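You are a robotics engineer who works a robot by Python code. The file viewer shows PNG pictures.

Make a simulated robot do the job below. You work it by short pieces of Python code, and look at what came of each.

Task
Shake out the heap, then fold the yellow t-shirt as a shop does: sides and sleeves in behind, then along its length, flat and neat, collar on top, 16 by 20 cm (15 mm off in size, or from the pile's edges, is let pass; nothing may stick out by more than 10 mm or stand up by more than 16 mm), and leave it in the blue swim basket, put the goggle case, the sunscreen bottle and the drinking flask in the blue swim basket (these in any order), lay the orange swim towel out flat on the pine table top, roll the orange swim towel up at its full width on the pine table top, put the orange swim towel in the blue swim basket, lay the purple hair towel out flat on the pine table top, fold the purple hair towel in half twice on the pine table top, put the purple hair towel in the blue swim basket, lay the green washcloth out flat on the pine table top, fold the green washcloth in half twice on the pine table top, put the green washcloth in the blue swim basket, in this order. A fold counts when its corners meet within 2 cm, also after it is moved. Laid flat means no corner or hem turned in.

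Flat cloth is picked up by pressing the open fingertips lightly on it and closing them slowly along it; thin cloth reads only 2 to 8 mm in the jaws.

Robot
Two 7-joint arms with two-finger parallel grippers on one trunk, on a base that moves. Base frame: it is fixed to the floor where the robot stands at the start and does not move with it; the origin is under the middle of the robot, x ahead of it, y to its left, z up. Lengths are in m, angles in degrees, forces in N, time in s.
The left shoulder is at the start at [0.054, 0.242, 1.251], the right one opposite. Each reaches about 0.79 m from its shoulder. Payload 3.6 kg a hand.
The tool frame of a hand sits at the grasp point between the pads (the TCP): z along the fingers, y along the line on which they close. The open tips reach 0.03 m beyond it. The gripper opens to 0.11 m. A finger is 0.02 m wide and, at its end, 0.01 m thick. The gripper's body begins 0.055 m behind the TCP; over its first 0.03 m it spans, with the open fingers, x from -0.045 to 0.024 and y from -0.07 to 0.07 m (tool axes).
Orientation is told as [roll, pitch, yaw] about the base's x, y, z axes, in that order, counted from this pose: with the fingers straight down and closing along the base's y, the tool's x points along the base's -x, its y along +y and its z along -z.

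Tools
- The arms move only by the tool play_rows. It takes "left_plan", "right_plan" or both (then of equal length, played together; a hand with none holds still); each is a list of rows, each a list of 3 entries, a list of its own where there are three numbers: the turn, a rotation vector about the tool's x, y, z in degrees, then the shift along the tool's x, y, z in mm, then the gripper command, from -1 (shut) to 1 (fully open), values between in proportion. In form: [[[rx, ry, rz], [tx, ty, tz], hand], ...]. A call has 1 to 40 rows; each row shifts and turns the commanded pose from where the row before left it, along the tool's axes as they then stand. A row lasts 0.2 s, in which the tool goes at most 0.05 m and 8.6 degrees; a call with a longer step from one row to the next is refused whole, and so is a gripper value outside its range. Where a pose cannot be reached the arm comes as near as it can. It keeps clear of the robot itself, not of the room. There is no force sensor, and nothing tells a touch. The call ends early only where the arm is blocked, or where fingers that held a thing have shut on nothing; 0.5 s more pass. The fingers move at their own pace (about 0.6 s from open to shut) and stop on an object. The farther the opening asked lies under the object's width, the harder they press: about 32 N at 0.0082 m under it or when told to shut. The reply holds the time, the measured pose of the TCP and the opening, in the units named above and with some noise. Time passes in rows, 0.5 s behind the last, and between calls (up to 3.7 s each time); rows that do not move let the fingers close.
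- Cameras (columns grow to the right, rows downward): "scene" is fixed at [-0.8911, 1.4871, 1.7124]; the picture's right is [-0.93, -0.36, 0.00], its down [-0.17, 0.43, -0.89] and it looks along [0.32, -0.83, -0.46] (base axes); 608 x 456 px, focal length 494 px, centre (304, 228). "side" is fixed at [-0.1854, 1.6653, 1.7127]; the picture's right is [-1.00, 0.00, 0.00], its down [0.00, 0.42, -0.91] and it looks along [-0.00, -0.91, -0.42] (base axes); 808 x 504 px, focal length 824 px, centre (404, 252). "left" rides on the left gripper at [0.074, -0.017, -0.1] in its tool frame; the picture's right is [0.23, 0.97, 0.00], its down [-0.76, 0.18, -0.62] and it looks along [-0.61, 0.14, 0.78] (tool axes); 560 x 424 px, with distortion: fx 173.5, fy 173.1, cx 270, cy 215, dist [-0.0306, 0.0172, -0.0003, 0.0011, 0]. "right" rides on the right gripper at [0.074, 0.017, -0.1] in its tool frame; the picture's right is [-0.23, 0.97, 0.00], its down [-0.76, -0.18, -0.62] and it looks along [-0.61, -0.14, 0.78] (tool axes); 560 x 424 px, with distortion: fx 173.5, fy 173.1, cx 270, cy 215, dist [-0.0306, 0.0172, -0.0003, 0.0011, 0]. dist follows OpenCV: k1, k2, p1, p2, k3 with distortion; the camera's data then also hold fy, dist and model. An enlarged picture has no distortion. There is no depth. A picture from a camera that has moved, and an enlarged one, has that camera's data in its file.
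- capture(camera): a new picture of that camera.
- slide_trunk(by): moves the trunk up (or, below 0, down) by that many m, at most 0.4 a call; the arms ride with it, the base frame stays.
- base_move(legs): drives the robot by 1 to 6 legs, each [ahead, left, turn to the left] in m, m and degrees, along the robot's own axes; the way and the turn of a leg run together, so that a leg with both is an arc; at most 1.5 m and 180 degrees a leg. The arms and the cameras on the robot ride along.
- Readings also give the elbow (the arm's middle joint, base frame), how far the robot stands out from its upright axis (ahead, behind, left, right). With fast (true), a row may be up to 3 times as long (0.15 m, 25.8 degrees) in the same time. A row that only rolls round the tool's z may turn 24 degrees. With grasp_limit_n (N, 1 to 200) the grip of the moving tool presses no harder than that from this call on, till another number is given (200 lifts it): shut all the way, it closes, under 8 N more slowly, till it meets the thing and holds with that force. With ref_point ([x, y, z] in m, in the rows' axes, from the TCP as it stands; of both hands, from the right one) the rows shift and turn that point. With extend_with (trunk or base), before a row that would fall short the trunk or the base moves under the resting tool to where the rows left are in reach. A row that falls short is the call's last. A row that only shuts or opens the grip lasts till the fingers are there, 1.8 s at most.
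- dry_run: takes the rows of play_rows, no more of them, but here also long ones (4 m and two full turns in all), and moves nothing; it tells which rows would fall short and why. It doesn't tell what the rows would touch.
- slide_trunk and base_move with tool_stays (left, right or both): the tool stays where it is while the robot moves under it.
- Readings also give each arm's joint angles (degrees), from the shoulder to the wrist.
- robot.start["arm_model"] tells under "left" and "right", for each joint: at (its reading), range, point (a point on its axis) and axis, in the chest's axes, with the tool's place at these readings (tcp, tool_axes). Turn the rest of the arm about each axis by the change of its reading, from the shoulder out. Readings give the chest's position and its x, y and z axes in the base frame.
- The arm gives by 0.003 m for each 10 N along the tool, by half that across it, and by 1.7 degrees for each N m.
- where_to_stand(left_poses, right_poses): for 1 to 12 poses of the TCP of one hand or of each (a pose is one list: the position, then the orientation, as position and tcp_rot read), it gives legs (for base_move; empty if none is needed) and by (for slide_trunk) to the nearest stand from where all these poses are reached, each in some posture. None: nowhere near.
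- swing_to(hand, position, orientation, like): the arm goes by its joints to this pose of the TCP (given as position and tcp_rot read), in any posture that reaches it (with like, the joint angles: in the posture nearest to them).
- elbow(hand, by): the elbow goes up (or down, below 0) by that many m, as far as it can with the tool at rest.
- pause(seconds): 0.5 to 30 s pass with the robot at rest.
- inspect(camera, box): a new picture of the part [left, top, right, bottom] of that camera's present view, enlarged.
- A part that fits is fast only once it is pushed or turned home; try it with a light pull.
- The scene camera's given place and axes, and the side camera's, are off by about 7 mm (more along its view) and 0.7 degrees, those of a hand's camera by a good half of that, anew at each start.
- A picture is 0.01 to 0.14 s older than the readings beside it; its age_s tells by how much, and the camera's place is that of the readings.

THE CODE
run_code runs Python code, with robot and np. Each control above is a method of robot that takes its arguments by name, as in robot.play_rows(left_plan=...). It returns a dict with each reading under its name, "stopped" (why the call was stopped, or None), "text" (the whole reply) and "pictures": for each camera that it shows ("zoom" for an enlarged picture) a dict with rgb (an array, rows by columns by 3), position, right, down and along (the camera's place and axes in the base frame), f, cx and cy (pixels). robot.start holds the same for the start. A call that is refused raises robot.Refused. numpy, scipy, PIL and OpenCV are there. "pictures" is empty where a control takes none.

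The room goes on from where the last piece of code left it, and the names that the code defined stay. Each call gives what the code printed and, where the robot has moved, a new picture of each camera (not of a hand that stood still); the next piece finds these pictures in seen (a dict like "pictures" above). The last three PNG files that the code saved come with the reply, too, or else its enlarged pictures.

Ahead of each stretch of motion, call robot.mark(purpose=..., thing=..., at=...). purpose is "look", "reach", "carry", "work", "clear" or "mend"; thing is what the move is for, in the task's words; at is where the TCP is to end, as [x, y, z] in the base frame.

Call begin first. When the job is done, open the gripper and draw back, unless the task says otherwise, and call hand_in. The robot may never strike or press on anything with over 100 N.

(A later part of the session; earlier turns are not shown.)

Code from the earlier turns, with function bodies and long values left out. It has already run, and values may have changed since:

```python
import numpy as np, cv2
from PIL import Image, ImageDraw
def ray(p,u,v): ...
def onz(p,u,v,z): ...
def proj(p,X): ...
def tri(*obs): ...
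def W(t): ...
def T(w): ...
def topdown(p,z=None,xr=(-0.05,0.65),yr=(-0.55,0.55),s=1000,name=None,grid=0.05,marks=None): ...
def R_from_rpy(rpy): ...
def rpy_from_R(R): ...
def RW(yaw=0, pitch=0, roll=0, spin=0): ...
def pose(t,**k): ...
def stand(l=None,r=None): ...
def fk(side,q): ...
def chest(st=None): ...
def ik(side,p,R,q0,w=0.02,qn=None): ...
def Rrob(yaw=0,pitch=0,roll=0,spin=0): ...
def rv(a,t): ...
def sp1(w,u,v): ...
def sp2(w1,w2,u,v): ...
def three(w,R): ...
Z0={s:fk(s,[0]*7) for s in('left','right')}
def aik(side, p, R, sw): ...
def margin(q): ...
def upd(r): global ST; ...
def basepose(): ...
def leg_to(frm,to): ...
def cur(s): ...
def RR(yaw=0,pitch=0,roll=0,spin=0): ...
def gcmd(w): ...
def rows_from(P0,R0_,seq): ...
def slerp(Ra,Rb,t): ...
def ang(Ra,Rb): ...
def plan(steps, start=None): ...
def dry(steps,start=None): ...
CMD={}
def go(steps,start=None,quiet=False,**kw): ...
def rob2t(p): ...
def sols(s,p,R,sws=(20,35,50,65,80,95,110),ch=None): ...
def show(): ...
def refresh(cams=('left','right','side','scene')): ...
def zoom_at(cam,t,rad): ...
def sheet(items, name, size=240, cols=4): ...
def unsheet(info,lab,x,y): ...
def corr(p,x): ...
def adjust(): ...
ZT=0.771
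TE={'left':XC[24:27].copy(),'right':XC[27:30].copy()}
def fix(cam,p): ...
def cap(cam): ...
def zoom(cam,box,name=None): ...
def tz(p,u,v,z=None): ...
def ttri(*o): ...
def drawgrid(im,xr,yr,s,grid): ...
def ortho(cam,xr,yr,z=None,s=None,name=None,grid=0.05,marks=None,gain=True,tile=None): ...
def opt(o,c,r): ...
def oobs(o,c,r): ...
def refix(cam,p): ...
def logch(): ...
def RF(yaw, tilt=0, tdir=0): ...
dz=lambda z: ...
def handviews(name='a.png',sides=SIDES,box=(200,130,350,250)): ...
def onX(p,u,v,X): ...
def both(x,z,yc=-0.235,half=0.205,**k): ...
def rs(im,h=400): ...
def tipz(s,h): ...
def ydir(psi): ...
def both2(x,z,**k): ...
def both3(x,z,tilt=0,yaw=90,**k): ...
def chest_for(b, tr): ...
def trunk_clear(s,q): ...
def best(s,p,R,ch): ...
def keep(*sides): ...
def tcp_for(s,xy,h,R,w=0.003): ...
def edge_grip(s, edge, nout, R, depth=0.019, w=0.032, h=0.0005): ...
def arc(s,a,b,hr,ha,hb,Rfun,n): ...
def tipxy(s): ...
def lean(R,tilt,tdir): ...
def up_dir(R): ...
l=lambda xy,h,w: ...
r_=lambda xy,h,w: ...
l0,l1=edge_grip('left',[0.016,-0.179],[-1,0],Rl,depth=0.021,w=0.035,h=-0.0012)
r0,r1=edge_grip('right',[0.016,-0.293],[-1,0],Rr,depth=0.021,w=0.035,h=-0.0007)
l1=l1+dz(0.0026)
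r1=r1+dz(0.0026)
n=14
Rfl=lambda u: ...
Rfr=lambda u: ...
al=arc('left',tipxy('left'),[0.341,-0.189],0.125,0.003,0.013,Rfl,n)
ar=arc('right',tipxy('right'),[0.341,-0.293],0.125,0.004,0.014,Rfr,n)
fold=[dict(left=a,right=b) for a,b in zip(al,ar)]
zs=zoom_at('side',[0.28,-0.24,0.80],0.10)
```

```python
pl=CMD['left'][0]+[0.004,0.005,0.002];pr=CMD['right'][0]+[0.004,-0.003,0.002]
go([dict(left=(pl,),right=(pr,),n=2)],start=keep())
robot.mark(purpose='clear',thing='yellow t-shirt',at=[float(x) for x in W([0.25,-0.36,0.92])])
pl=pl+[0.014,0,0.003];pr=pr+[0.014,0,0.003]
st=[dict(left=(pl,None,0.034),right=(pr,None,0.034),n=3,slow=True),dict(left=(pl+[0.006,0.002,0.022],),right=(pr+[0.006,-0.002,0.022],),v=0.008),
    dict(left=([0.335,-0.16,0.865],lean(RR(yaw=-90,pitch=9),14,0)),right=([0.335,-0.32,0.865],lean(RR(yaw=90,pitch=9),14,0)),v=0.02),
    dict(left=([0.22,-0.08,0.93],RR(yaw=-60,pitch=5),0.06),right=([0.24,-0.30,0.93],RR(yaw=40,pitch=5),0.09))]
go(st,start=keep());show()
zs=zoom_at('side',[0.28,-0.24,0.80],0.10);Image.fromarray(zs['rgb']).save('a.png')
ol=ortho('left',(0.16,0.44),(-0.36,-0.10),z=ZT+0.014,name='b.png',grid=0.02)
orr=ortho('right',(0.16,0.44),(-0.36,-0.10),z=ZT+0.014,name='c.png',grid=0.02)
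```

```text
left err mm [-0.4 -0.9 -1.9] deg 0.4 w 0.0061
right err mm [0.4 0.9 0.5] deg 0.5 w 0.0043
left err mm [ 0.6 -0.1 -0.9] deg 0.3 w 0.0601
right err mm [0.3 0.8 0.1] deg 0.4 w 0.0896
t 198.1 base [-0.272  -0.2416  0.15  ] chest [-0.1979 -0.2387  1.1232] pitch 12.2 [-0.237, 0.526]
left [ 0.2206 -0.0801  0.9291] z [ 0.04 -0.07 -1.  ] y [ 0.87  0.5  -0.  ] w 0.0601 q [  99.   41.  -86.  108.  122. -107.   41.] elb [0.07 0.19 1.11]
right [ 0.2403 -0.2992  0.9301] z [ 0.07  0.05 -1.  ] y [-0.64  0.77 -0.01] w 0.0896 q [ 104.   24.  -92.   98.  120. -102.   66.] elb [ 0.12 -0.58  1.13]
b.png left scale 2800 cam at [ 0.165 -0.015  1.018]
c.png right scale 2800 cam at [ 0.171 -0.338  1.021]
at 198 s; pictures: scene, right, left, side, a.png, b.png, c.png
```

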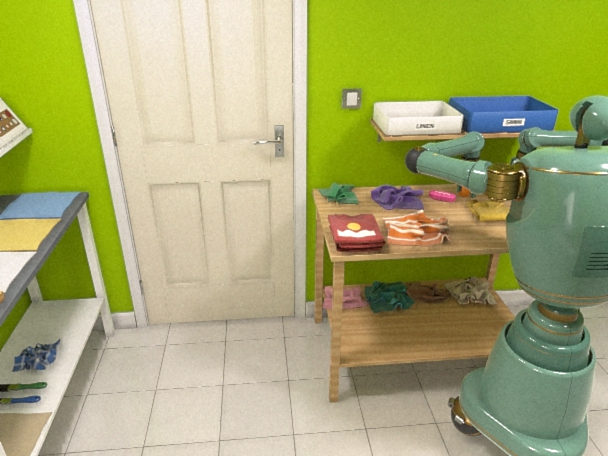

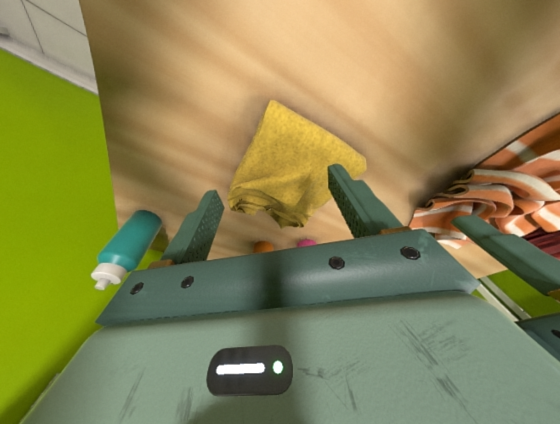

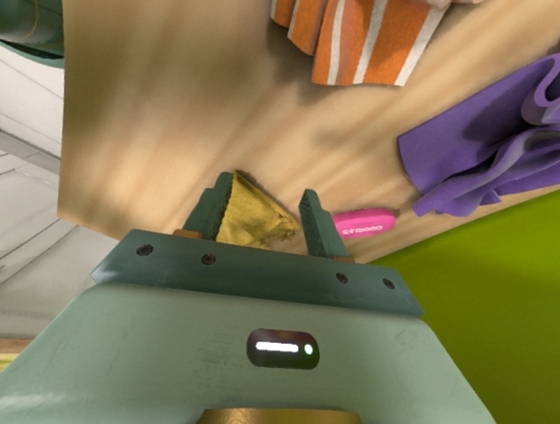

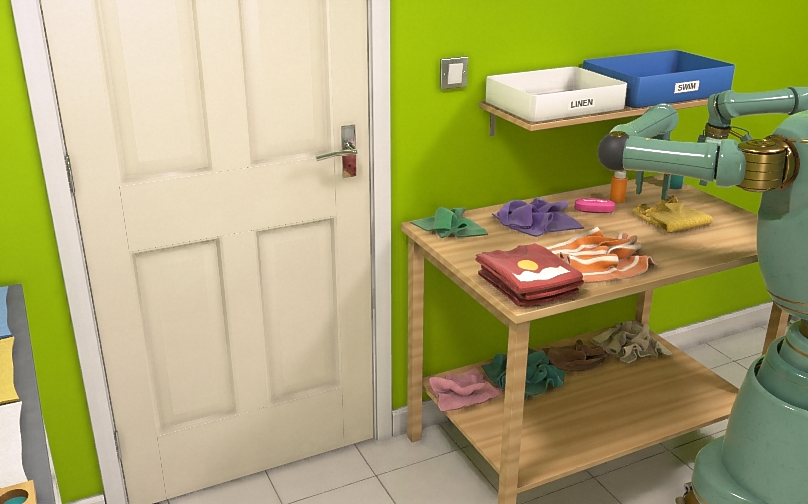

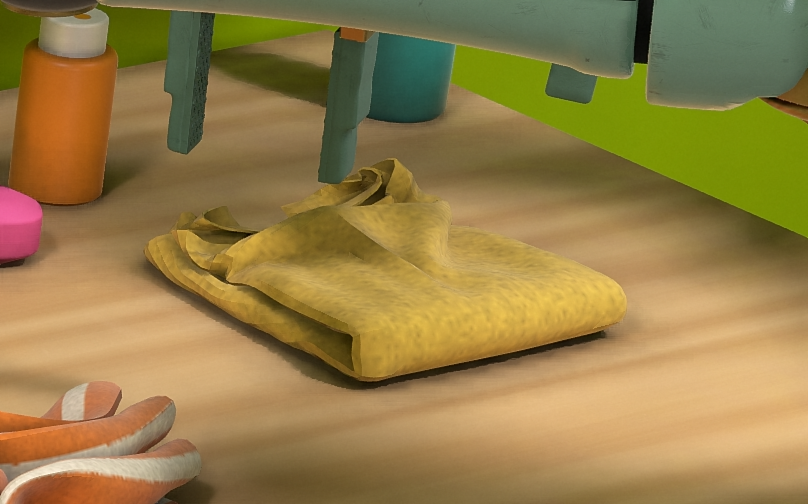

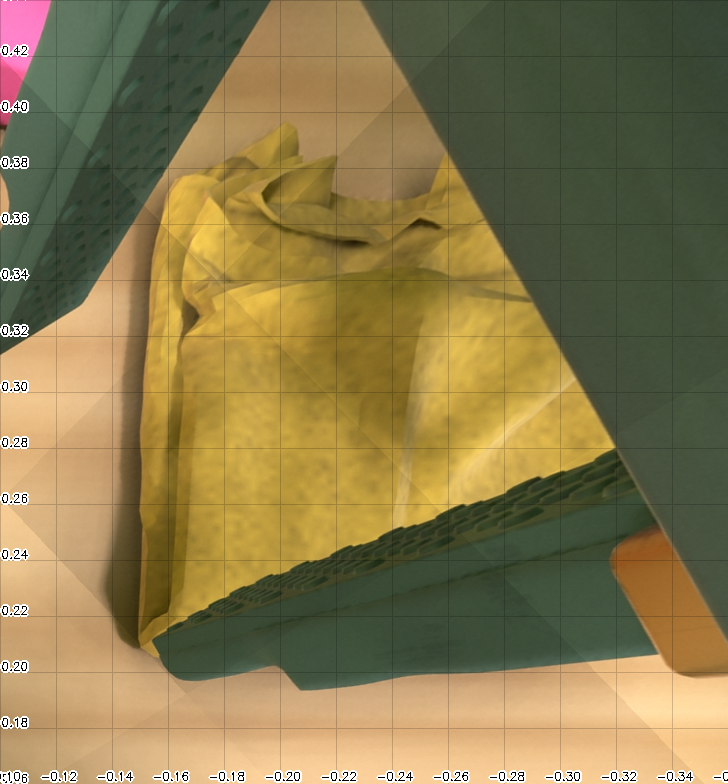

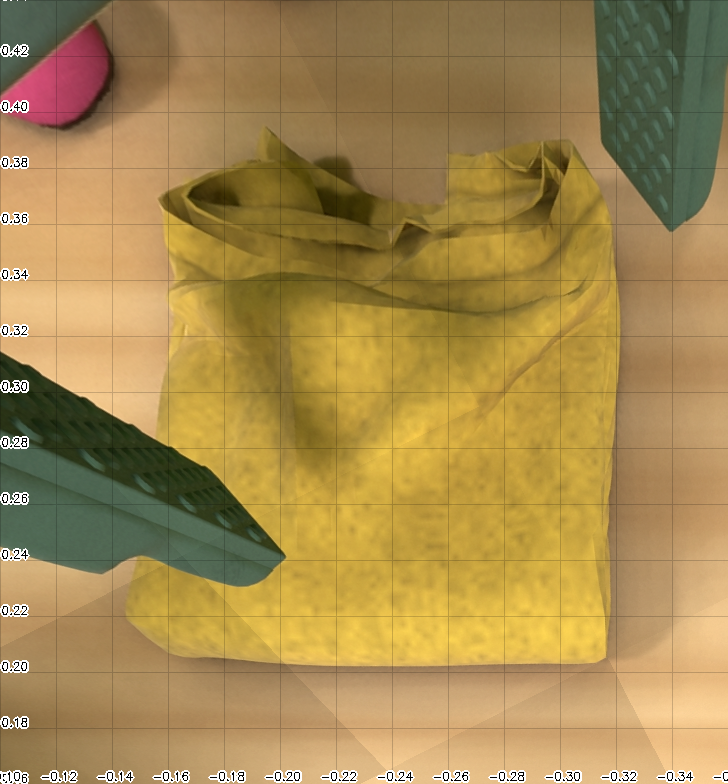

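```python
robot.mark(purpose='work',thing='yellow t-shirt',at=[float(x) for x in W([0.09,-0.235,0.812])])
Rl=RR(yaw=0,pitch=10);Rr=RR(yaw=180)
l=lambda xy,h,w=0.085: tcp_for('left',xy,h,Rl,w); r_=lambda xy,h,w=0.08: tcp_for('right',xy,h,Rr,w)
st=[dict(left=(l([0.221,-0.235],0.05),Rl,0.085),right=([0.25,-0.44,0.92],RR(yaw=110),0.08)),
    dict(left=(l([0.219,-0.235],0.0055),),right=(None,RR(yaw=135)),v=0.012),
    dict(left=(l([0.085,-0.235],0.0055),),right=([0.22,-0.38,0.90],Rr),v=0.02),
    dict(left=(),right=(r_([0.185,-0.24],0.07),))]
r=dry(st)
if 'every row' in r['text']: go(st);show()
zs=zoom_at('side',[0.17,-0.24,0.80],0.10);Image.fromarray(zs['rgb']).save('a.png')
orr=ortho('right',(0.02,0.30),(-0.36,-0.10),z=ZT+0.02,name='c.png',grid=0.02)
ol=ortho('left',(0.0,0.28),(-0.36,-0.10),z=ZT+0.01,name='b.png',grid=0.02)
```

```text
dry(24 rows): every row is in reach
left err mm [-0.4 -0.1  0.8] deg 0.5 w 0.085
right err mm [ 0.5 -0.2 -0.1] deg 0.2 w 0.0796
t 203.4 base [-0.272  -0.2416  0.15  ] chest [-0.1979 -0.2389  1.1231] pitch 12.2 [-0.237, 0.526]
left [ 0.0794 -0.2351  0.8118] z [ 0.18 -0.01 -0.98] y [-0.    1.   -0.01] w 0.085 q [  95.   10. -108.  121.   93.  -97.  144.] elb [0.13 0.03 1.07]
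right [ 0.1855 -0.2402  0.8689] z [ 0. -0. -1.] y [-0. -1.  0.] w 0.0796 q [  83.   12.  -79.   98.  115. -123.  -55.] elb [ 0.12 -0.52  1.02]
c.png right scale 2800 cam at [ 0.256 -0.255  0.967]
b.png left scale 2800 cam at [-0.013 -0.25   0.892]
at 203 s; pictures: scene, right, left, side, a.png, c.png, b.png
```

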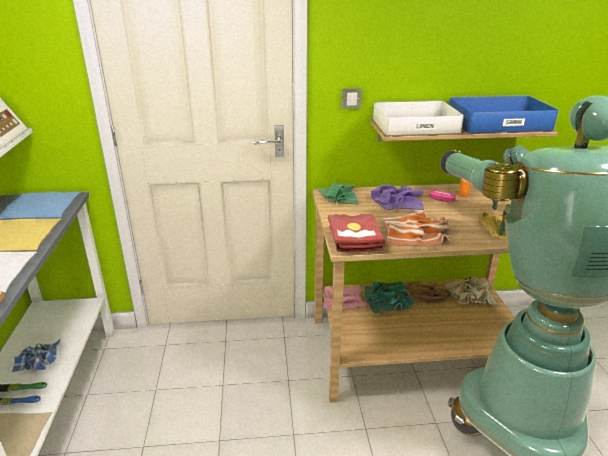

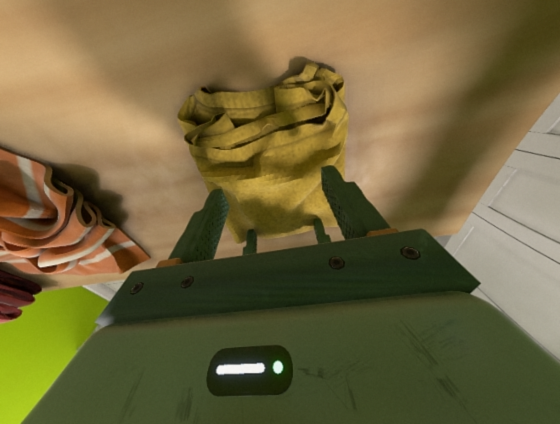

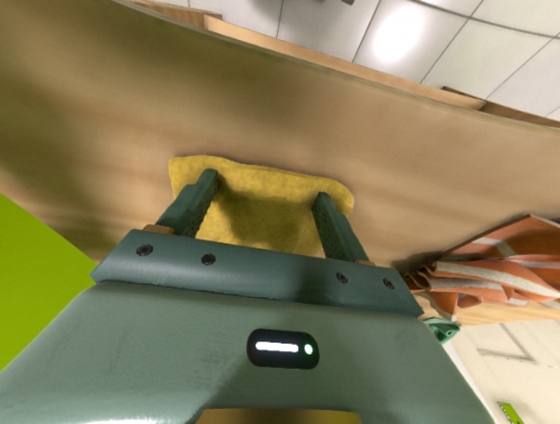

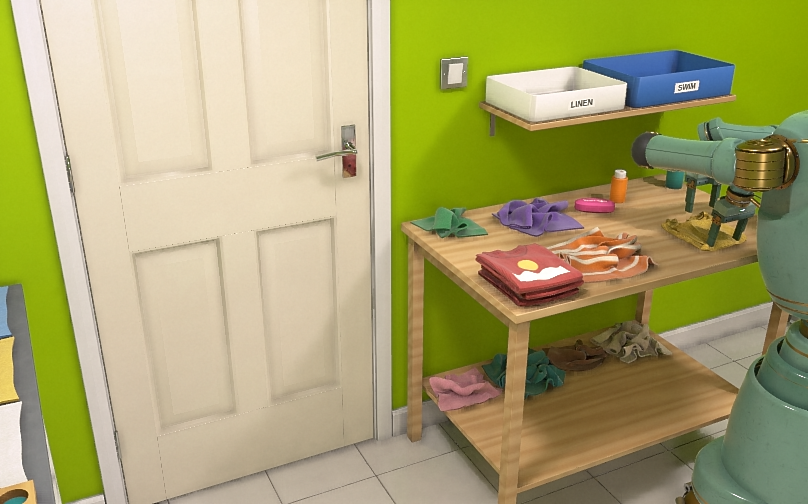

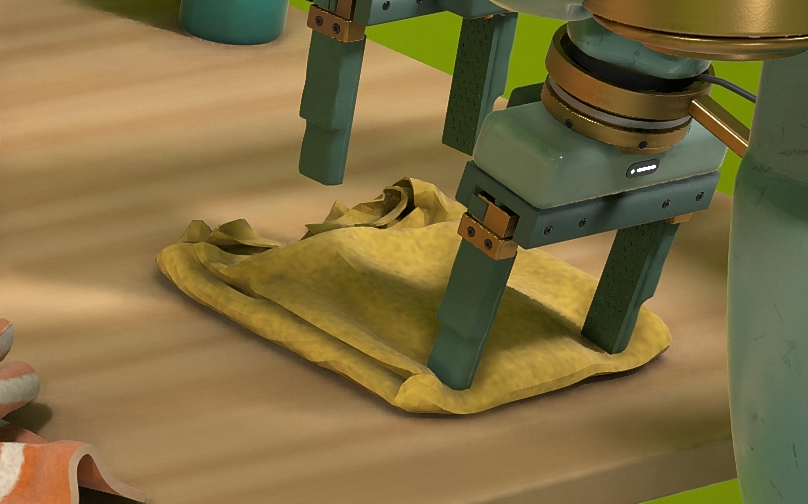

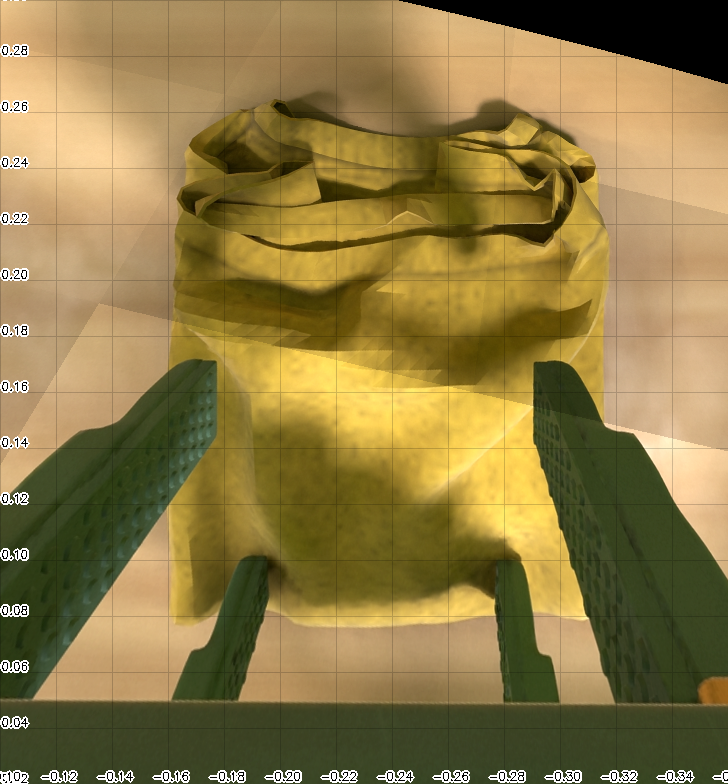

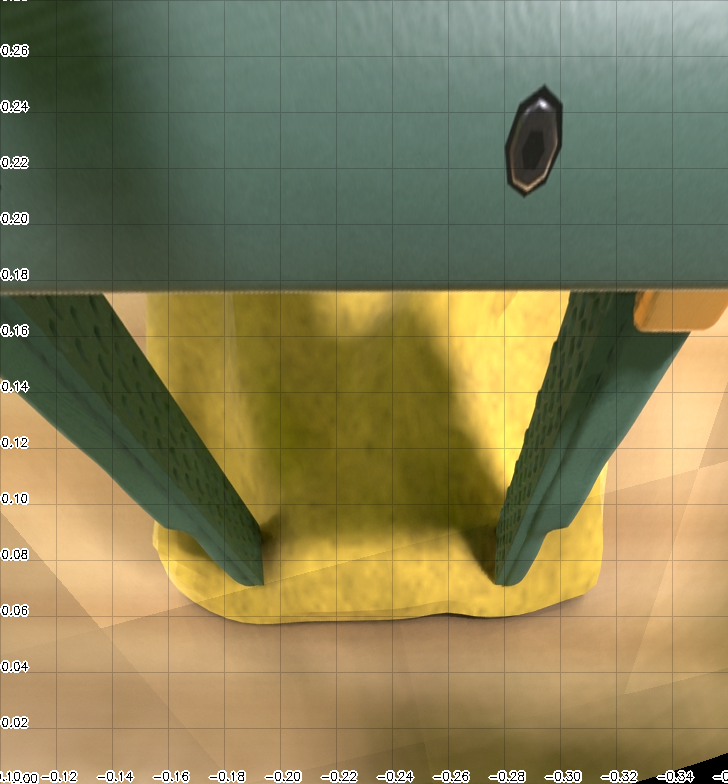

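```python
robot.mark(purpose='work',thing='yellow t-shirt',at=[float(x) for x in W([0.24,-0.24,0.81])])
st=[dict(right=(r_([0.172,-0.239],0.035),None,0.066)),dict(right=(r_([0.175,-0.239],0.0125),),v=0.012),
    dict(right=(r_([0.20,-0.239],0.011),None,0.08),n=4,slow=True),dict(right=(r_([0.236,-0.239],0.009),None,0.088),n=5,slow=True),dict(right=(r_([0.24,-0.239],0.03),),v=0.012),dict(right=(r_([0.20,-0.239],0.075),))]
r=dry(st)
if 'every row' in r['text']: go(st);show()
zs=zoom_at('side',[0.17,-0.24,0.80],0.08);Image.fromarray(zs['rgb']).save('a.png')
orr=ortho('right',(0.02,0.30),(-0.36,-0.10),z=ZT+0.015,name='c.png',grid=0.02)
zc=zoom_at('scene',[0.18,-0.2,0.79],0.07);Image.fromarray(zc['rgb']).save('b.png')
```

```text
dry(16 rows): every row is in reach
right err mm [-0.2 -0.8  0. ] deg 0.4 w 0.0864
t 207.1 base [-0.272  -0.2416  0.15  ] chest [-0.1982 -0.2387  1.1238] pitch 12.1 [-0.237, 0.526]
left [ 0.0799 -0.2354  0.8113] z [ 0.18 -0.   -0.98] y [-0.    1.   -0.01] w 0.085 q [  95.   10. -108.  120.   93.  -97.  144.] elb [0.13 0.03 1.07]
right [ 0.1998 -0.2398  0.874 ] z [ 0.01  0.   -1.  ] y [ 0. -1. -0.] w 0.0864 q [  83.   12.  -78.   95.  115. -124.  -58.] elb [ 0.12 -0.52  1.03]
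c.png right scale 2800 cam at [ 0.27  -0.255  0.972]
at 207 s; pictures: scene, right, side, a.png, c.png, b.png
```

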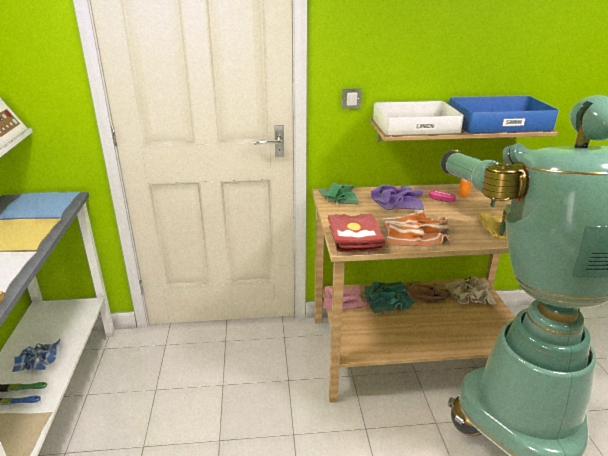

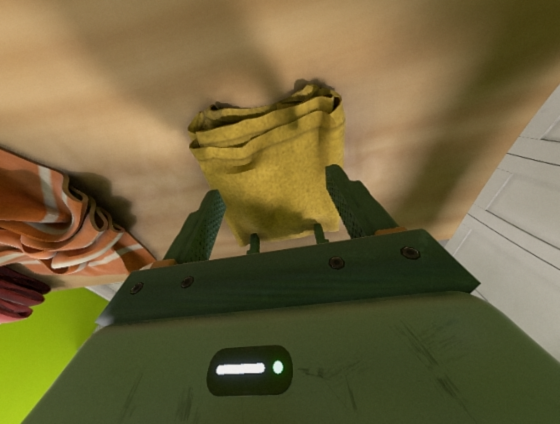

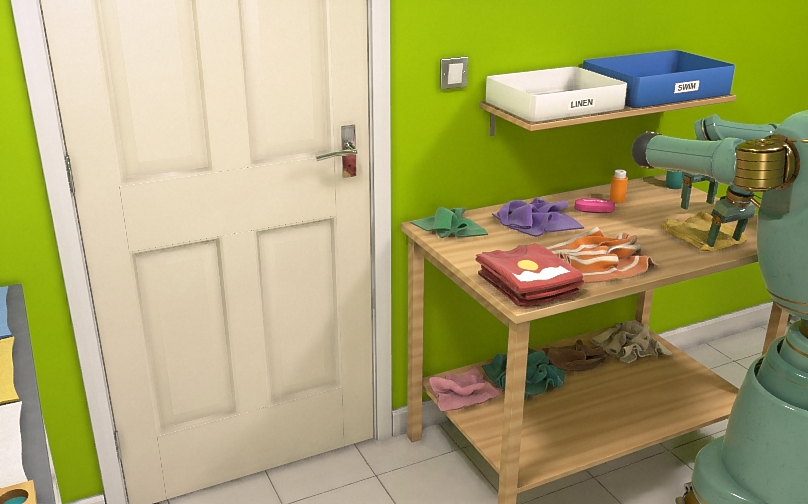

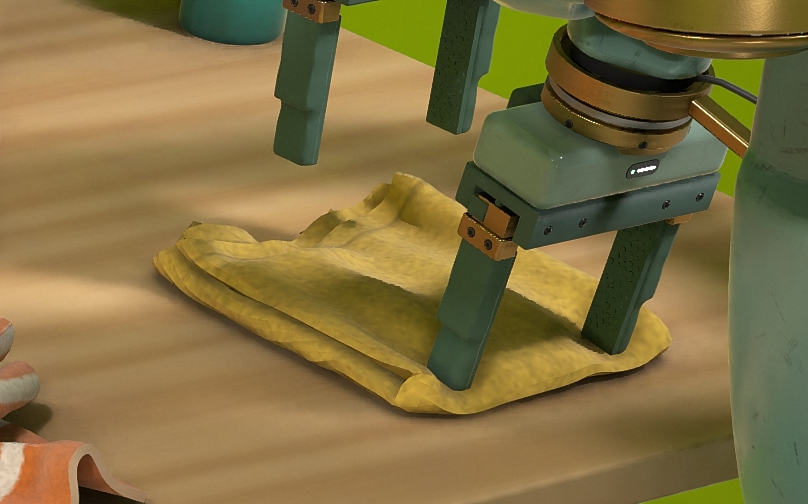

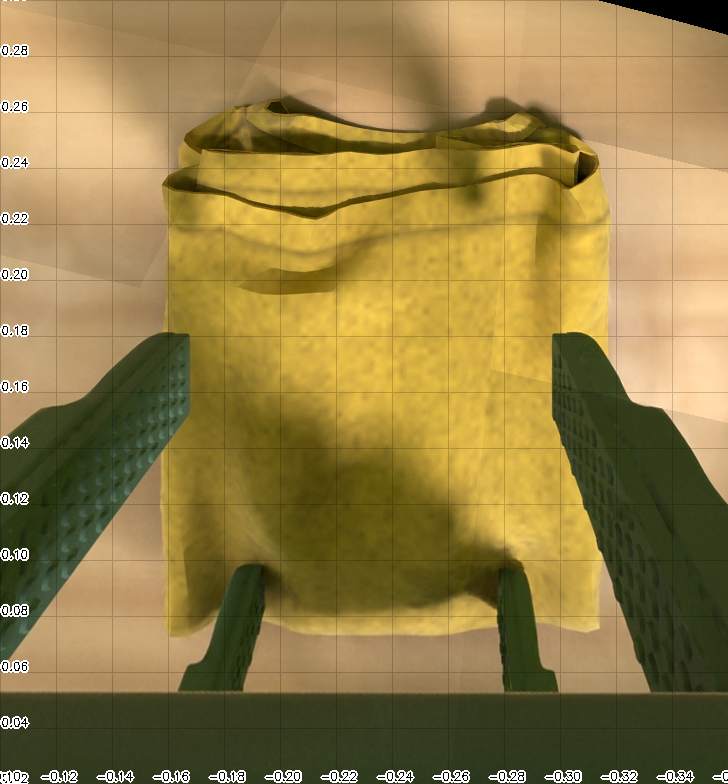

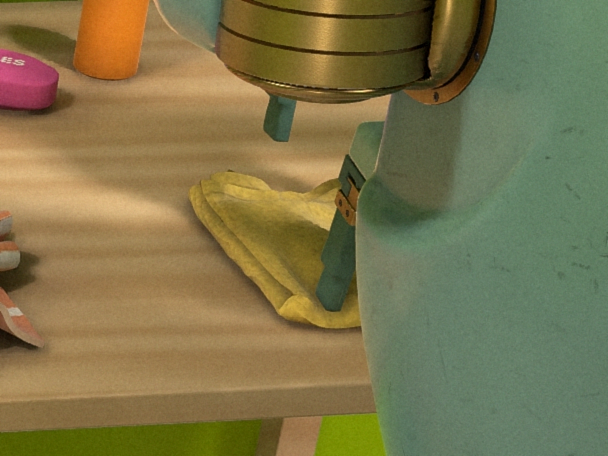

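```python
robot.mark(purpose='work',thing='yellow t-shirt',at=[float(x) for x in W([0.06,-0.238,0.81])])
st=[dict(right=(r_([0.233,-0.239],0.04),None,0.11),left=()),dict(right=(r_([0.233,-0.239],0.0062),),v=0.012),dict(right=(),n=1),
    dict(right=(r_([0.228,-0.239],0.045),),left=(CMD['left'][0]+dz(0.04),),v=0.02),
    dict(right=(r_([0.17,-0.238],0.045),None,0.10),left=([0.07,-0.05,0.93],RR(yaw=-40,pitch=0)),v=0.045),
    dict(right=(r_([0.165,-0.238],0.0075),),v=0.012),dict(right=(r_([0.063,-0.238],0.0075),),v=0.015),dict(right=(r_([0.063,-0.238],0.05),),v=0.02),dict(right=([0.06,-0.28,0.90],RR(yaw=140),0.06))]
r=dry(st,start={'left':CMD['left']})
if 'every row' in r['text']: go(st,start={'left':CMD['left']});show()
zs=zoom_at('side',[0.06,-0.24,0.80],0.08);Image.fromarray(zs['rgb']).save('a.png')
orr=ortho('right',(-0.08,0.20),(-0.36,-0.10),z=ZT+0.012,name='c.png',grid=0.02)
ol=ortho('left',(-0.08,0.20),(-0.36,-0.10),z=ZT+0.012,name='b.png',grid=0.02)
```

```text
dry(34 rows): every row is in reach
left err mm [ 0.1 -0.8 -0.9] deg 0.5 w 0.085
right err mm [-0.8 -0.   0.8] deg 0.6 w 0.0601
t 214.3 base [-0.272  -0.2416  0.15  ] chest [-0.1982 -0.2385  1.1241] pitch 12.1 [-0.237, 0.526]
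left [ 0.0701 -0.0508  0.9291] z [ 0.   -0.01 -1.  ] y [ 0.65  0.76 -0.  ] w 0.085 q [ 106.   53.  -95.  141.  123. -105.   81.] elb [0.03 0.24 1.13]
right [ 0.0592 -0.28    0.9008] z [-0.    0.01 -1.  ] y [-0.65 -0.76 -0.01] w 0.0601 q [  94.   21.  -89.  129.  120. -114.    6.] elb [ 0.12 -0.56  1.08]
c.png right scale 2800 cam at [ 0.104 -0.337  0.998]
b.png left scale 2800 cam at [ 0.001 -0.013  1.024]
at 214 s; pictures: scene, right, left, side, a.png, c.png, b.png
```

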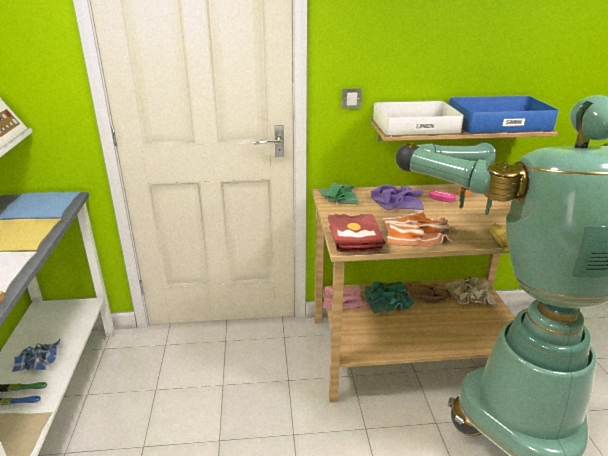

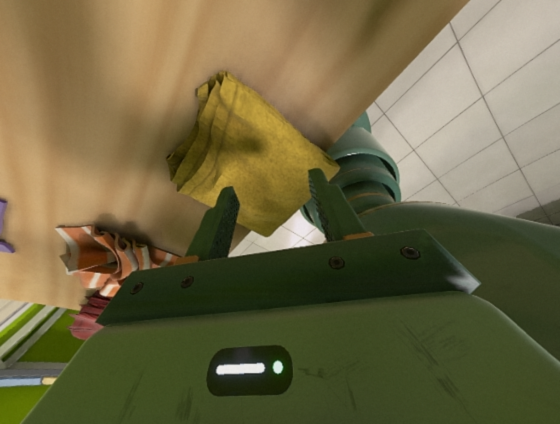

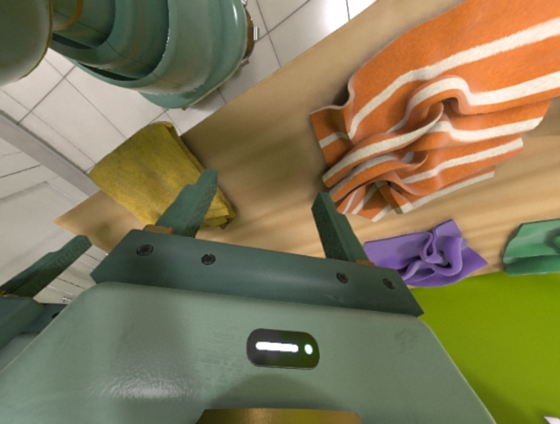

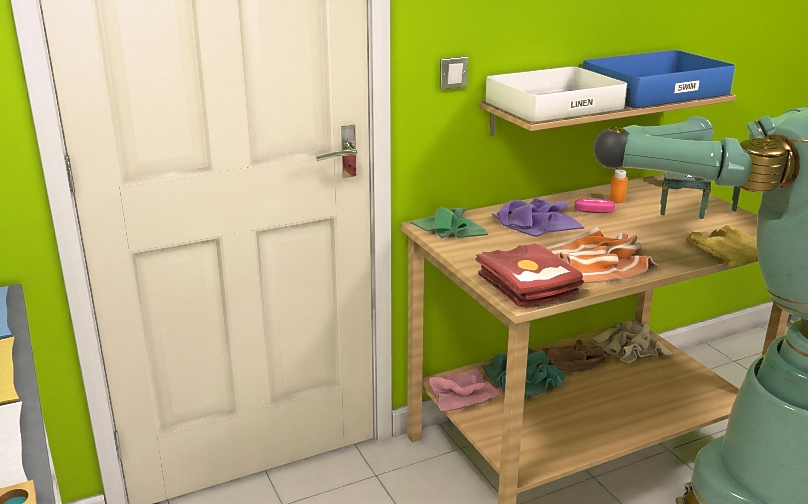

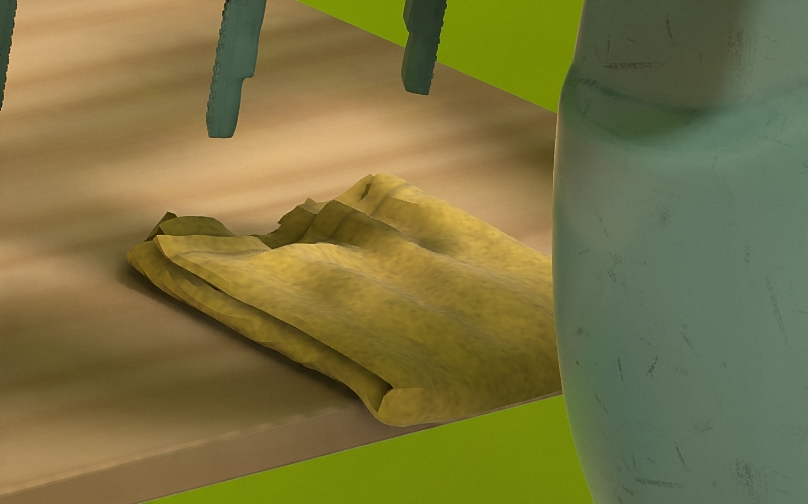

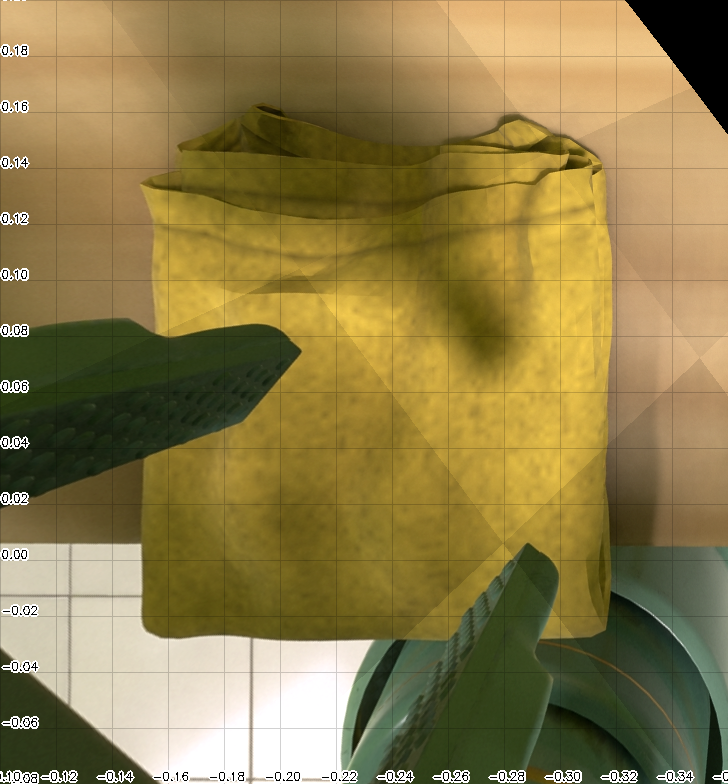

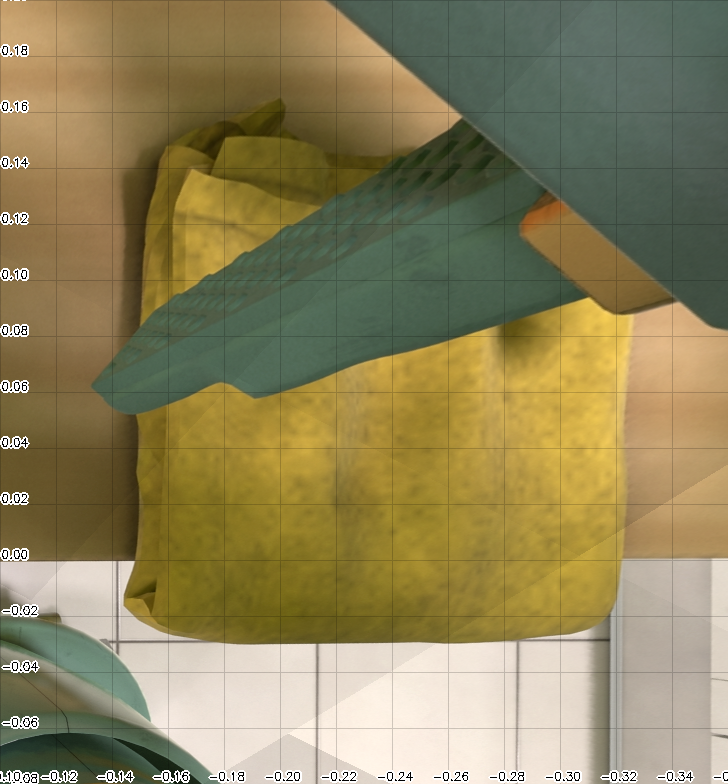

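```python
def table(s,b,tr,poses,sws=(20,50,80,110)):
    ch=chest_for(b,tr);print('base',b,tr,'shoulder',T(ch[0]+ch[1]@Z0[s][2][1]).round(2))
    for n,p,R in poses:
        print('  ',n,[(sw,m,int(q[4]),int(q[5]),int(q[6])) for sw,q,m in sols(s,p,R,sws=sws,ch=ch)])
pick=[('pick camR',[-0.028,-0.233,0.79],RF(90,65,0)),('hang',[-0.02,-0.233,1.0],RF(90,0,0)),('pick camL',[-0.028,-0.233,0.79],RF(-90,65,0)),('hangL',[-0.02,-0.233,1.0],RF(-90,0,0))]
table('right',[-0.56,-0.15,10],1.25,pick)
table('right',[-0.52,-0.30,30],1.25,pick)
def pl(x,yaw): return [('entry',[x,-0.22,1.40],RF(yaw,25,90)),('touch',[x,-0.2,1.29],RF(yaw,30,90)),('end',[x,-0.335,1.135],RF(yaw,55,90)),('press',[x,-0.30,1.15],RF(yaw,15,60))]
table('right',[-0.13,-0.76,80],1.48,pl(0.525,0))
table('right',[-0.17,-0.68,75],1.48,pl(0.525,0))
table('right',[-0.30,-0.38,70],1.42,pl(0.468,180))
table('right',[-0.13,-0.76,80],1.48,pl(0.468,180))
```

```text
base [-0.56, -0.15, 10] 1.25 shoulder [-0.47 -0.38  1.25]
   pick camR [(20, 31, -40, -46, -8), (50, 45, -26, -64, 17), (80, 52, -8, -80, 41), (110, 28, 11, -90, 65)]
   hang [(50, 13, 115, -151, 25), (80, 48, 114, -116, 11), (110, 36, 122, -87, -1)]
   pick camL [(50, 9, -26, -64, -163), (80, 33, -8, -80, -139), (110, 28, 11, -90, -115)]
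   hangL [(50, 13, 115, -151, -155), (80, 3, 114, -116, -169)]
base [-0.52, -0.3, 30] 1.25 shoulder [-0.35 -0.48  1.25]
   pick camR [(20, 29, -40, -75, 17), (50, 42, -15, -96, 38), (80, 47, 13, -112, 64), (110, 26, 40, -119, 88)]
   hang [(50, 2, 127, -162, 61), (80, 41, 115, -117, 39), (110, 33, 118, -85, 26)]
   pick camL [(20, 9, -40, -75, -163), (50, 30, -15, -96, -142), (80, 47, 13, -112, -116), (110, 26, 40, -119, -92)]
   hangL [(50, 2, 127, -162, -119), (80, 31, 115, -117, -141), (110, 18, 118, -85, -154)]
base [-0.13, -0.76, 80] 1.48 shoulder [ 0.11 -0.78  1.48]
   entry []
   touch []
   end [(20, 54, 87, -60, 51), (50, 54, 107, -43, 48), (80, 25, 139, -27, 32), (110, 4, -160, -22, -8)]
   press []
base [-0.17, -0.68, 75] 1.48 shoulder [ 0.07 -0.72  1.48]
   entry []
   touch []
   end [(20, 51, 95, -66, 44), (50, 47, 117, -50, 39), (80, 15, 149, -36, 23), (110, 3, -161, -32, -6)]
   press [(20, 30, 58, -90, 76), (50, 30, 82, -82, 79), (80, 30, 106, -72, 78), (110, 30, 132, -62, 73)]
base [-0.3, -0.38, 70] 1.42 shoulder [-0.06 -0.44  1.42]
   entry [(20, 23, 121, -141, -82), (50, 29, 135, -120, -94), (80, 11, 153, -102, -107)]
   touch [(20, 41, 108, -123, -95), (50, 41, 123, -102, -103), (80, 16, 142, -83, -115), (80, 16, 142, -83, -115)]
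   end [(20, 33, 121, -101, -139), (50, 22, 141, -83, -150), (50, 5, 141, -83, -150)]
   press [(20, 44, 85, -120, -105), (50, 61, 99, -99, -106), (80, 35, 113, -76, -112), (110, 30, 134, -55, -124)]
base [-0.13, -0.76, 80] 1.48 shoulder [ 0.11 -0.78  1.48]
   entry []
   touch []
   end [(20, 56, 78, -60, -116), (50, 59, 88, -39, -113), (80, 53, 107, -18, -119), (110, 32, -132, -9, 138)]
   press [(20, 48, 57, -100, -84), (50, 48, 77, -90, -79), (80, 48, 97, -75, -78), (110, 30, 118, -59, -83)]
at 214 s; pictures: none, as the robot has not moved
```

```python
robot.mark(purpose='reach',thing='yellow t-shirt',at=[float(x) for x in W([-0.09,-0.233,0.81])])
upd(robot.slide_trunk(by=0.13));logch()
upd(robot.base_move(legs=[leg_to(basepose(),[-0.56,-0.20,15])]));show()
Rg=RF(90,62,0)
def lower_tip(xz,w,R=Rg,y=-0.233):
    # TCP so that the lower pad's tip is at (x, z) (true height)
    u=up_dir(R);return np.array([xz[0],y,xz[1]-TE['right'][2]])-R[:,2]*0.03+u*w/2
st=[dict(right=([-0.15,-0.24,0.92],RF(100,30,0),0.055)),dict(right=(lower_tip([-0.06,0.765],0.055),Rg))]
r=dry(st)
if 'every row' in r['text']: go(st);show()
z=zoom('right',[150,90,400,280]);Image.fromarray(z['rgb']).save('a.png')
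zs=zoom_at('side',[0.0,-0.24,0.80],0.09);Image.fromarray(zs['rgb']).save('b.png')
```

```text
(-0.367, array([0.0329, 0.003 , 1.2523]), np.float64(5.5))
t 218.9 base [-0.5545 -0.1943 14.85  ] chest [-0.5241 -0.186   1.2525] pitch 5.4 [-0.366, 0.397]
left [-0.2718  0.0742  1.06  ] z [ 0.  0. -1.] y [0.43 0.9  0.  ] w 0.085 q [ 107.   51. -103.  133.  123.  -99.   71.] elb [-0.41  0.32  1.29]
right [-0.2251 -0.1508  1.0313] z [-0.  0. -1.] y [-0.43 -0.9  -0.  ] w 0.0601 q [ 103.   20. -103.  122.  118.  -92.  -12.] elb [-0.13 -0.42  1.28]
dry(13 rows): every row is in reach
right err mm [ 0.2 -0.9 -0.3] deg 0.3 w 0.0551
t 221.9 base [-0.5544 -0.1943 14.85  ] chest [-0.5235 -0.1866  1.2526] pitch 5.4 [-0.366, 0.397]
left [-0.2711  0.0738  1.0599] z [ 0.  0. -1.] y [0.43 0.9  0.  ] w 0.085 q [ 107.   51. -103.  133.  123.  -99.   71.] elb [-0.41  0.32  1.29]
right [-0.0734 -0.2339  0.8004] z [ 0.88 -0.   -0.47] y [-0.47  0.01 -0.88] w 0.0551 q [  64.   22. -125.   94.   28. -108.   78.] elb [-0.18 -0.44  1.08]
at 222 s; pictures: scene, right, left, side, a.png, b.png
```

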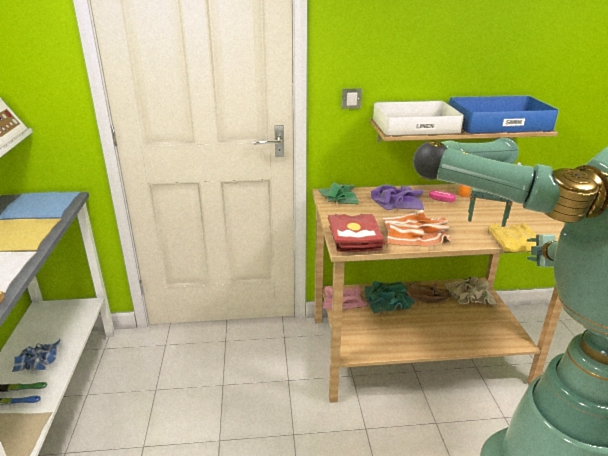

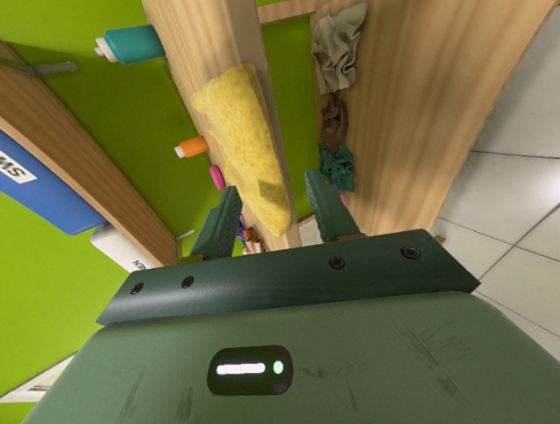

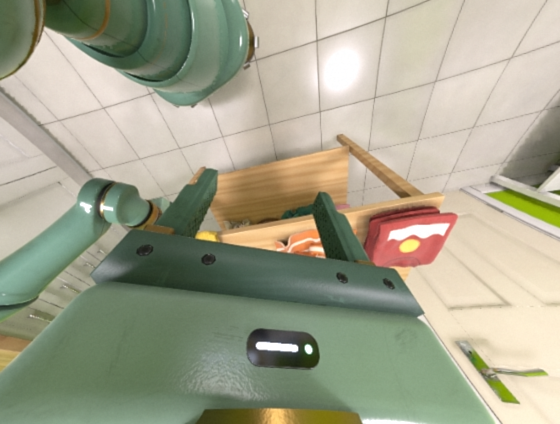

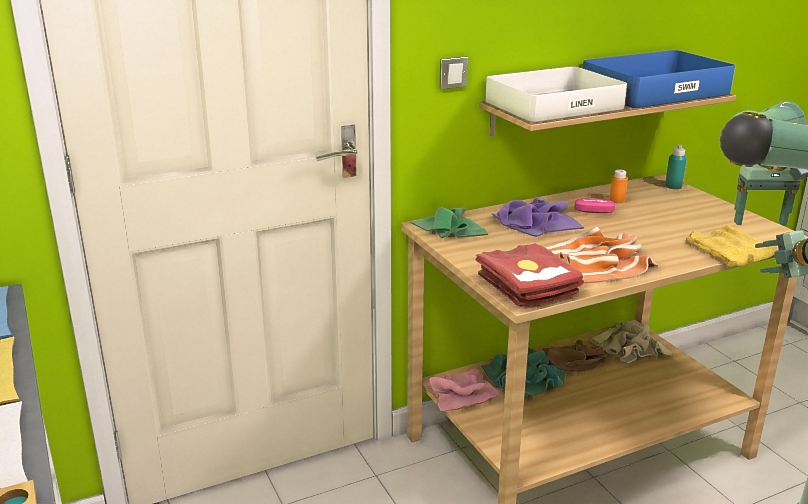

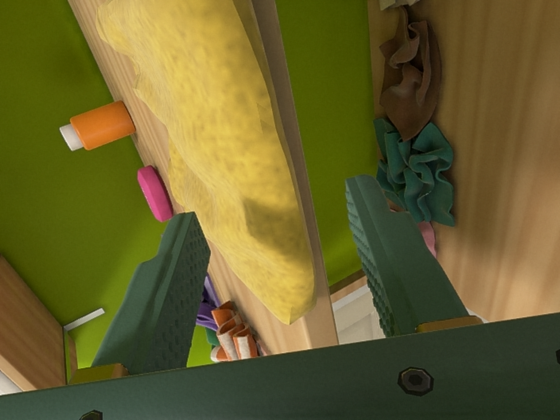

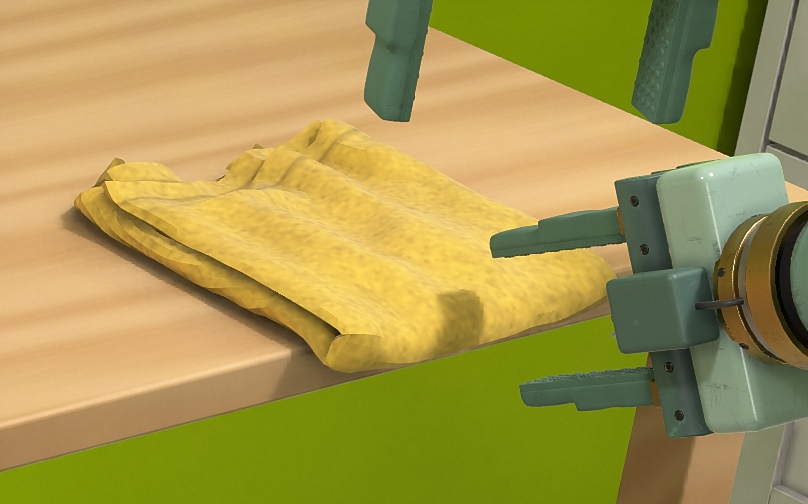

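```python
robot.mark(purpose='reach',thing='yellow t-shirt',at=[float(x) for x in W([-0.03,-0.233,0.785])])
go([dict(right=(lower_tip([-0.035,0.758],0.055),),v=0.02),dict(right=(lower_tip([-0.005,0.758],0.055),),v=0.012)])
zs=zoom_at('side',[0.0,-0.24,0.80],0.07);Image.fromarray(zs['rgb']).save('a.png')
go([dict(right=(lower_tip([-0.0045,0.7685],0.007),None,0.0),n=7,slow=True),dict(right=(),n=1)],start=keep('right'),grasp_limit_n=20);show()
zs=zoom_at('side',[0.03,-0.24,0.80],0.08);Image.fromarray(zs['rgb']).save('b.png')
z=zoom('right',[150,40,400,260]);Image.fromarray(z['rgb']).save('c.png')
```

```text
right err mm [0.2 0.4 0. ] deg 0.2 w 0.0551
right err mm [1.  0.7 1.8] deg 0.7 w 0.0054
t 225.5 base [-0.5544 -0.1943 14.85  ] chest [-0.5242 -0.1864  1.253 ] pitch 5.4 [-0.366, 0.397]
left [-0.2715  0.0741  1.0596] z [ 0.  0. -1.] y [0.43 0.9  0.  ] w 0.085 q [ 107.   51. -103.  133.  122.  -99.   71.] elb [-0.41  0.32  1.29]
right [-0.0283 -0.2323  0.7848] z [ 0.89 -0.   -0.46] y [-0.46  0.   -0.89] w 0.0054 q [  64.   20. -124.   83.   22.  -95.   71.] elb [-0.18 -0.44  1.08]
at 226 s; pictures: scene, right, side, a.png, b.png, c.png
```

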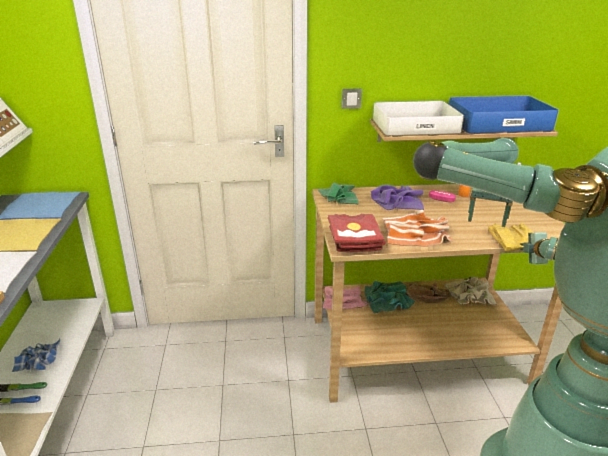

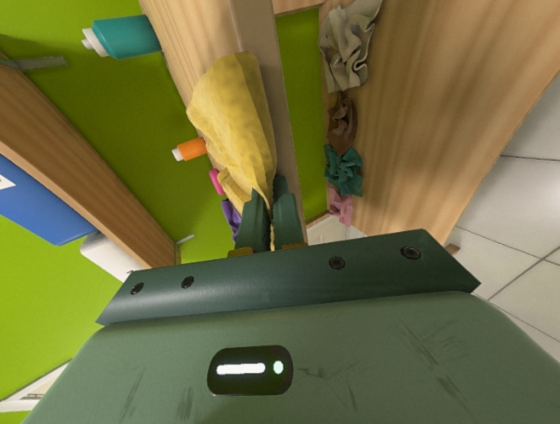

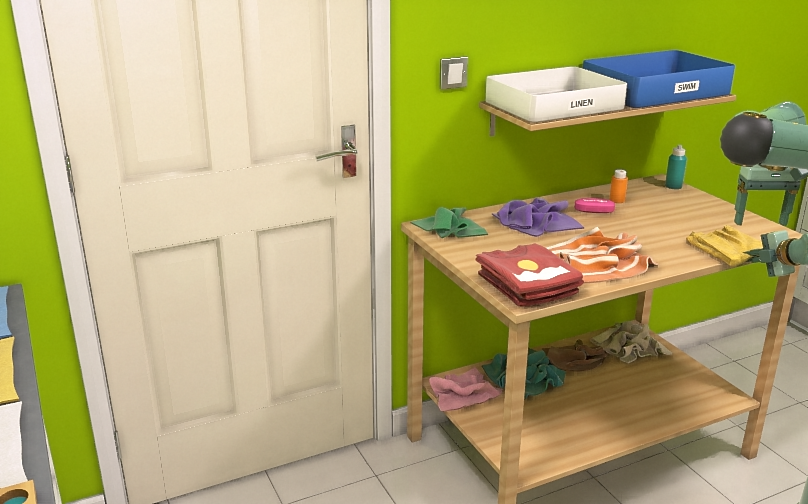

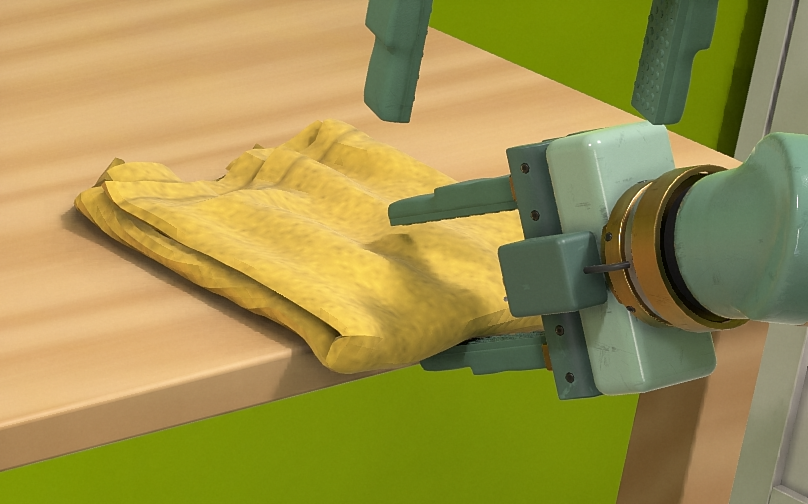

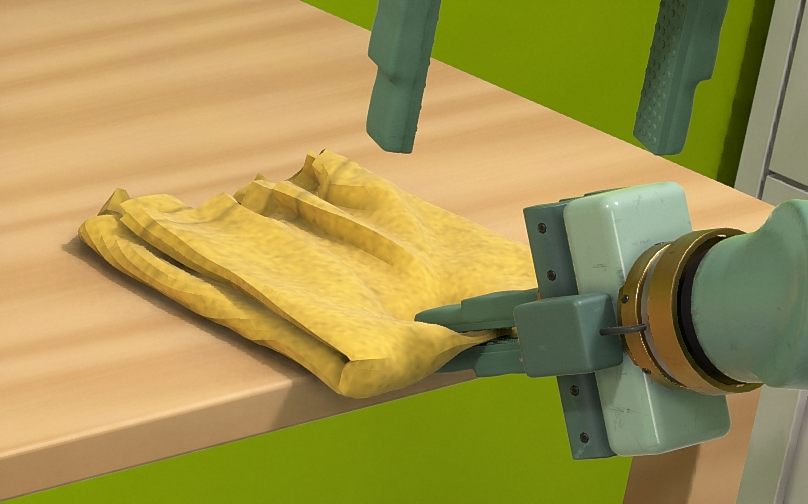

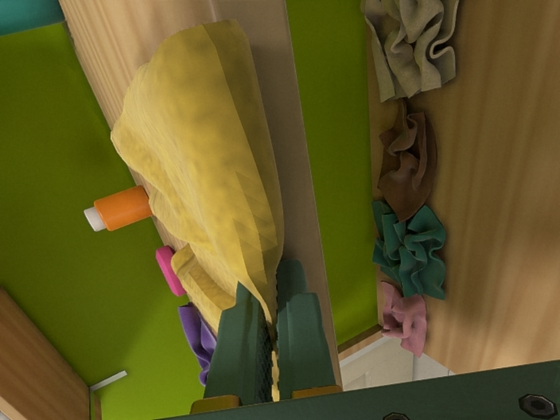

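```python
robot.mark(purpose='carry',thing='yellow t-shirt',at=[float(x) for x in W([0.525,-0.335,1.135])])
def tipP(p,R): return np.array(p,float)-R[:,2]*0.03
y=-0.233
st=[dict(right=(tipP([-0.006,y,0.80],Rg),),v=0.012),dict(right=(tipP([-0.004,y,0.848],RF(90,58,0)),RF(90,58,0)),v=0.018),dict(right=(tipP([0.0,y,0.905],RF(90,34,0)),RF(90,34,0)),v=0.02,w=6),dict(right=(tipP([-0.005,y,0.975],RF(90,4,0)),RF(90,4,0)),v=0.02,w=6)]
r=dry(st,start=keep('right'))
if 'every row' in r['text']: go(st,start=keep('right'));show()
zs=zoom_at('side',[0.0,-0.24,0.89],0.13);Image.fromarray(zs['rgb']).save('a.png')
zc=zoom_at('scene',[0.0,-0.24,0.89],0.13);Image.fromarray(zc['rgb']).save('b.png')
z=zoom('right',[170,90,370,260]);Image.fromarray(z['rgb']).save('c.png')
```

```text
dry(15 rows): every row is in reach
right err mm [ 0.5  1.4 -0.2] deg 0.5 w 0.0043
t 229.5 base [-0.5544 -0.1943 14.85  ] chest [-0.5234 -0.1861  1.2529] pitch 5.4 [-0.366, 0.397]
left [-0.271   0.0741  1.0594] z [ 0.  0. -1.] y [0.43 0.9  0.  ] w 0.085 q [ 107.   51. -103.  133.  123.  -99.   71.] elb [-0.41  0.32  1.29]
right [-0.0066 -0.2316  1.0047] z [ 0.07 -0.   -1.  ] y [-1.   -0.01 -0.07] w 0.0043 q [  99.   33. -106.   90.  116.  -90.    8.] elb [-0.14 -0.49  1.26]
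at 230 s; pictures: scene, right, side, a.png, b.png, c.png
```

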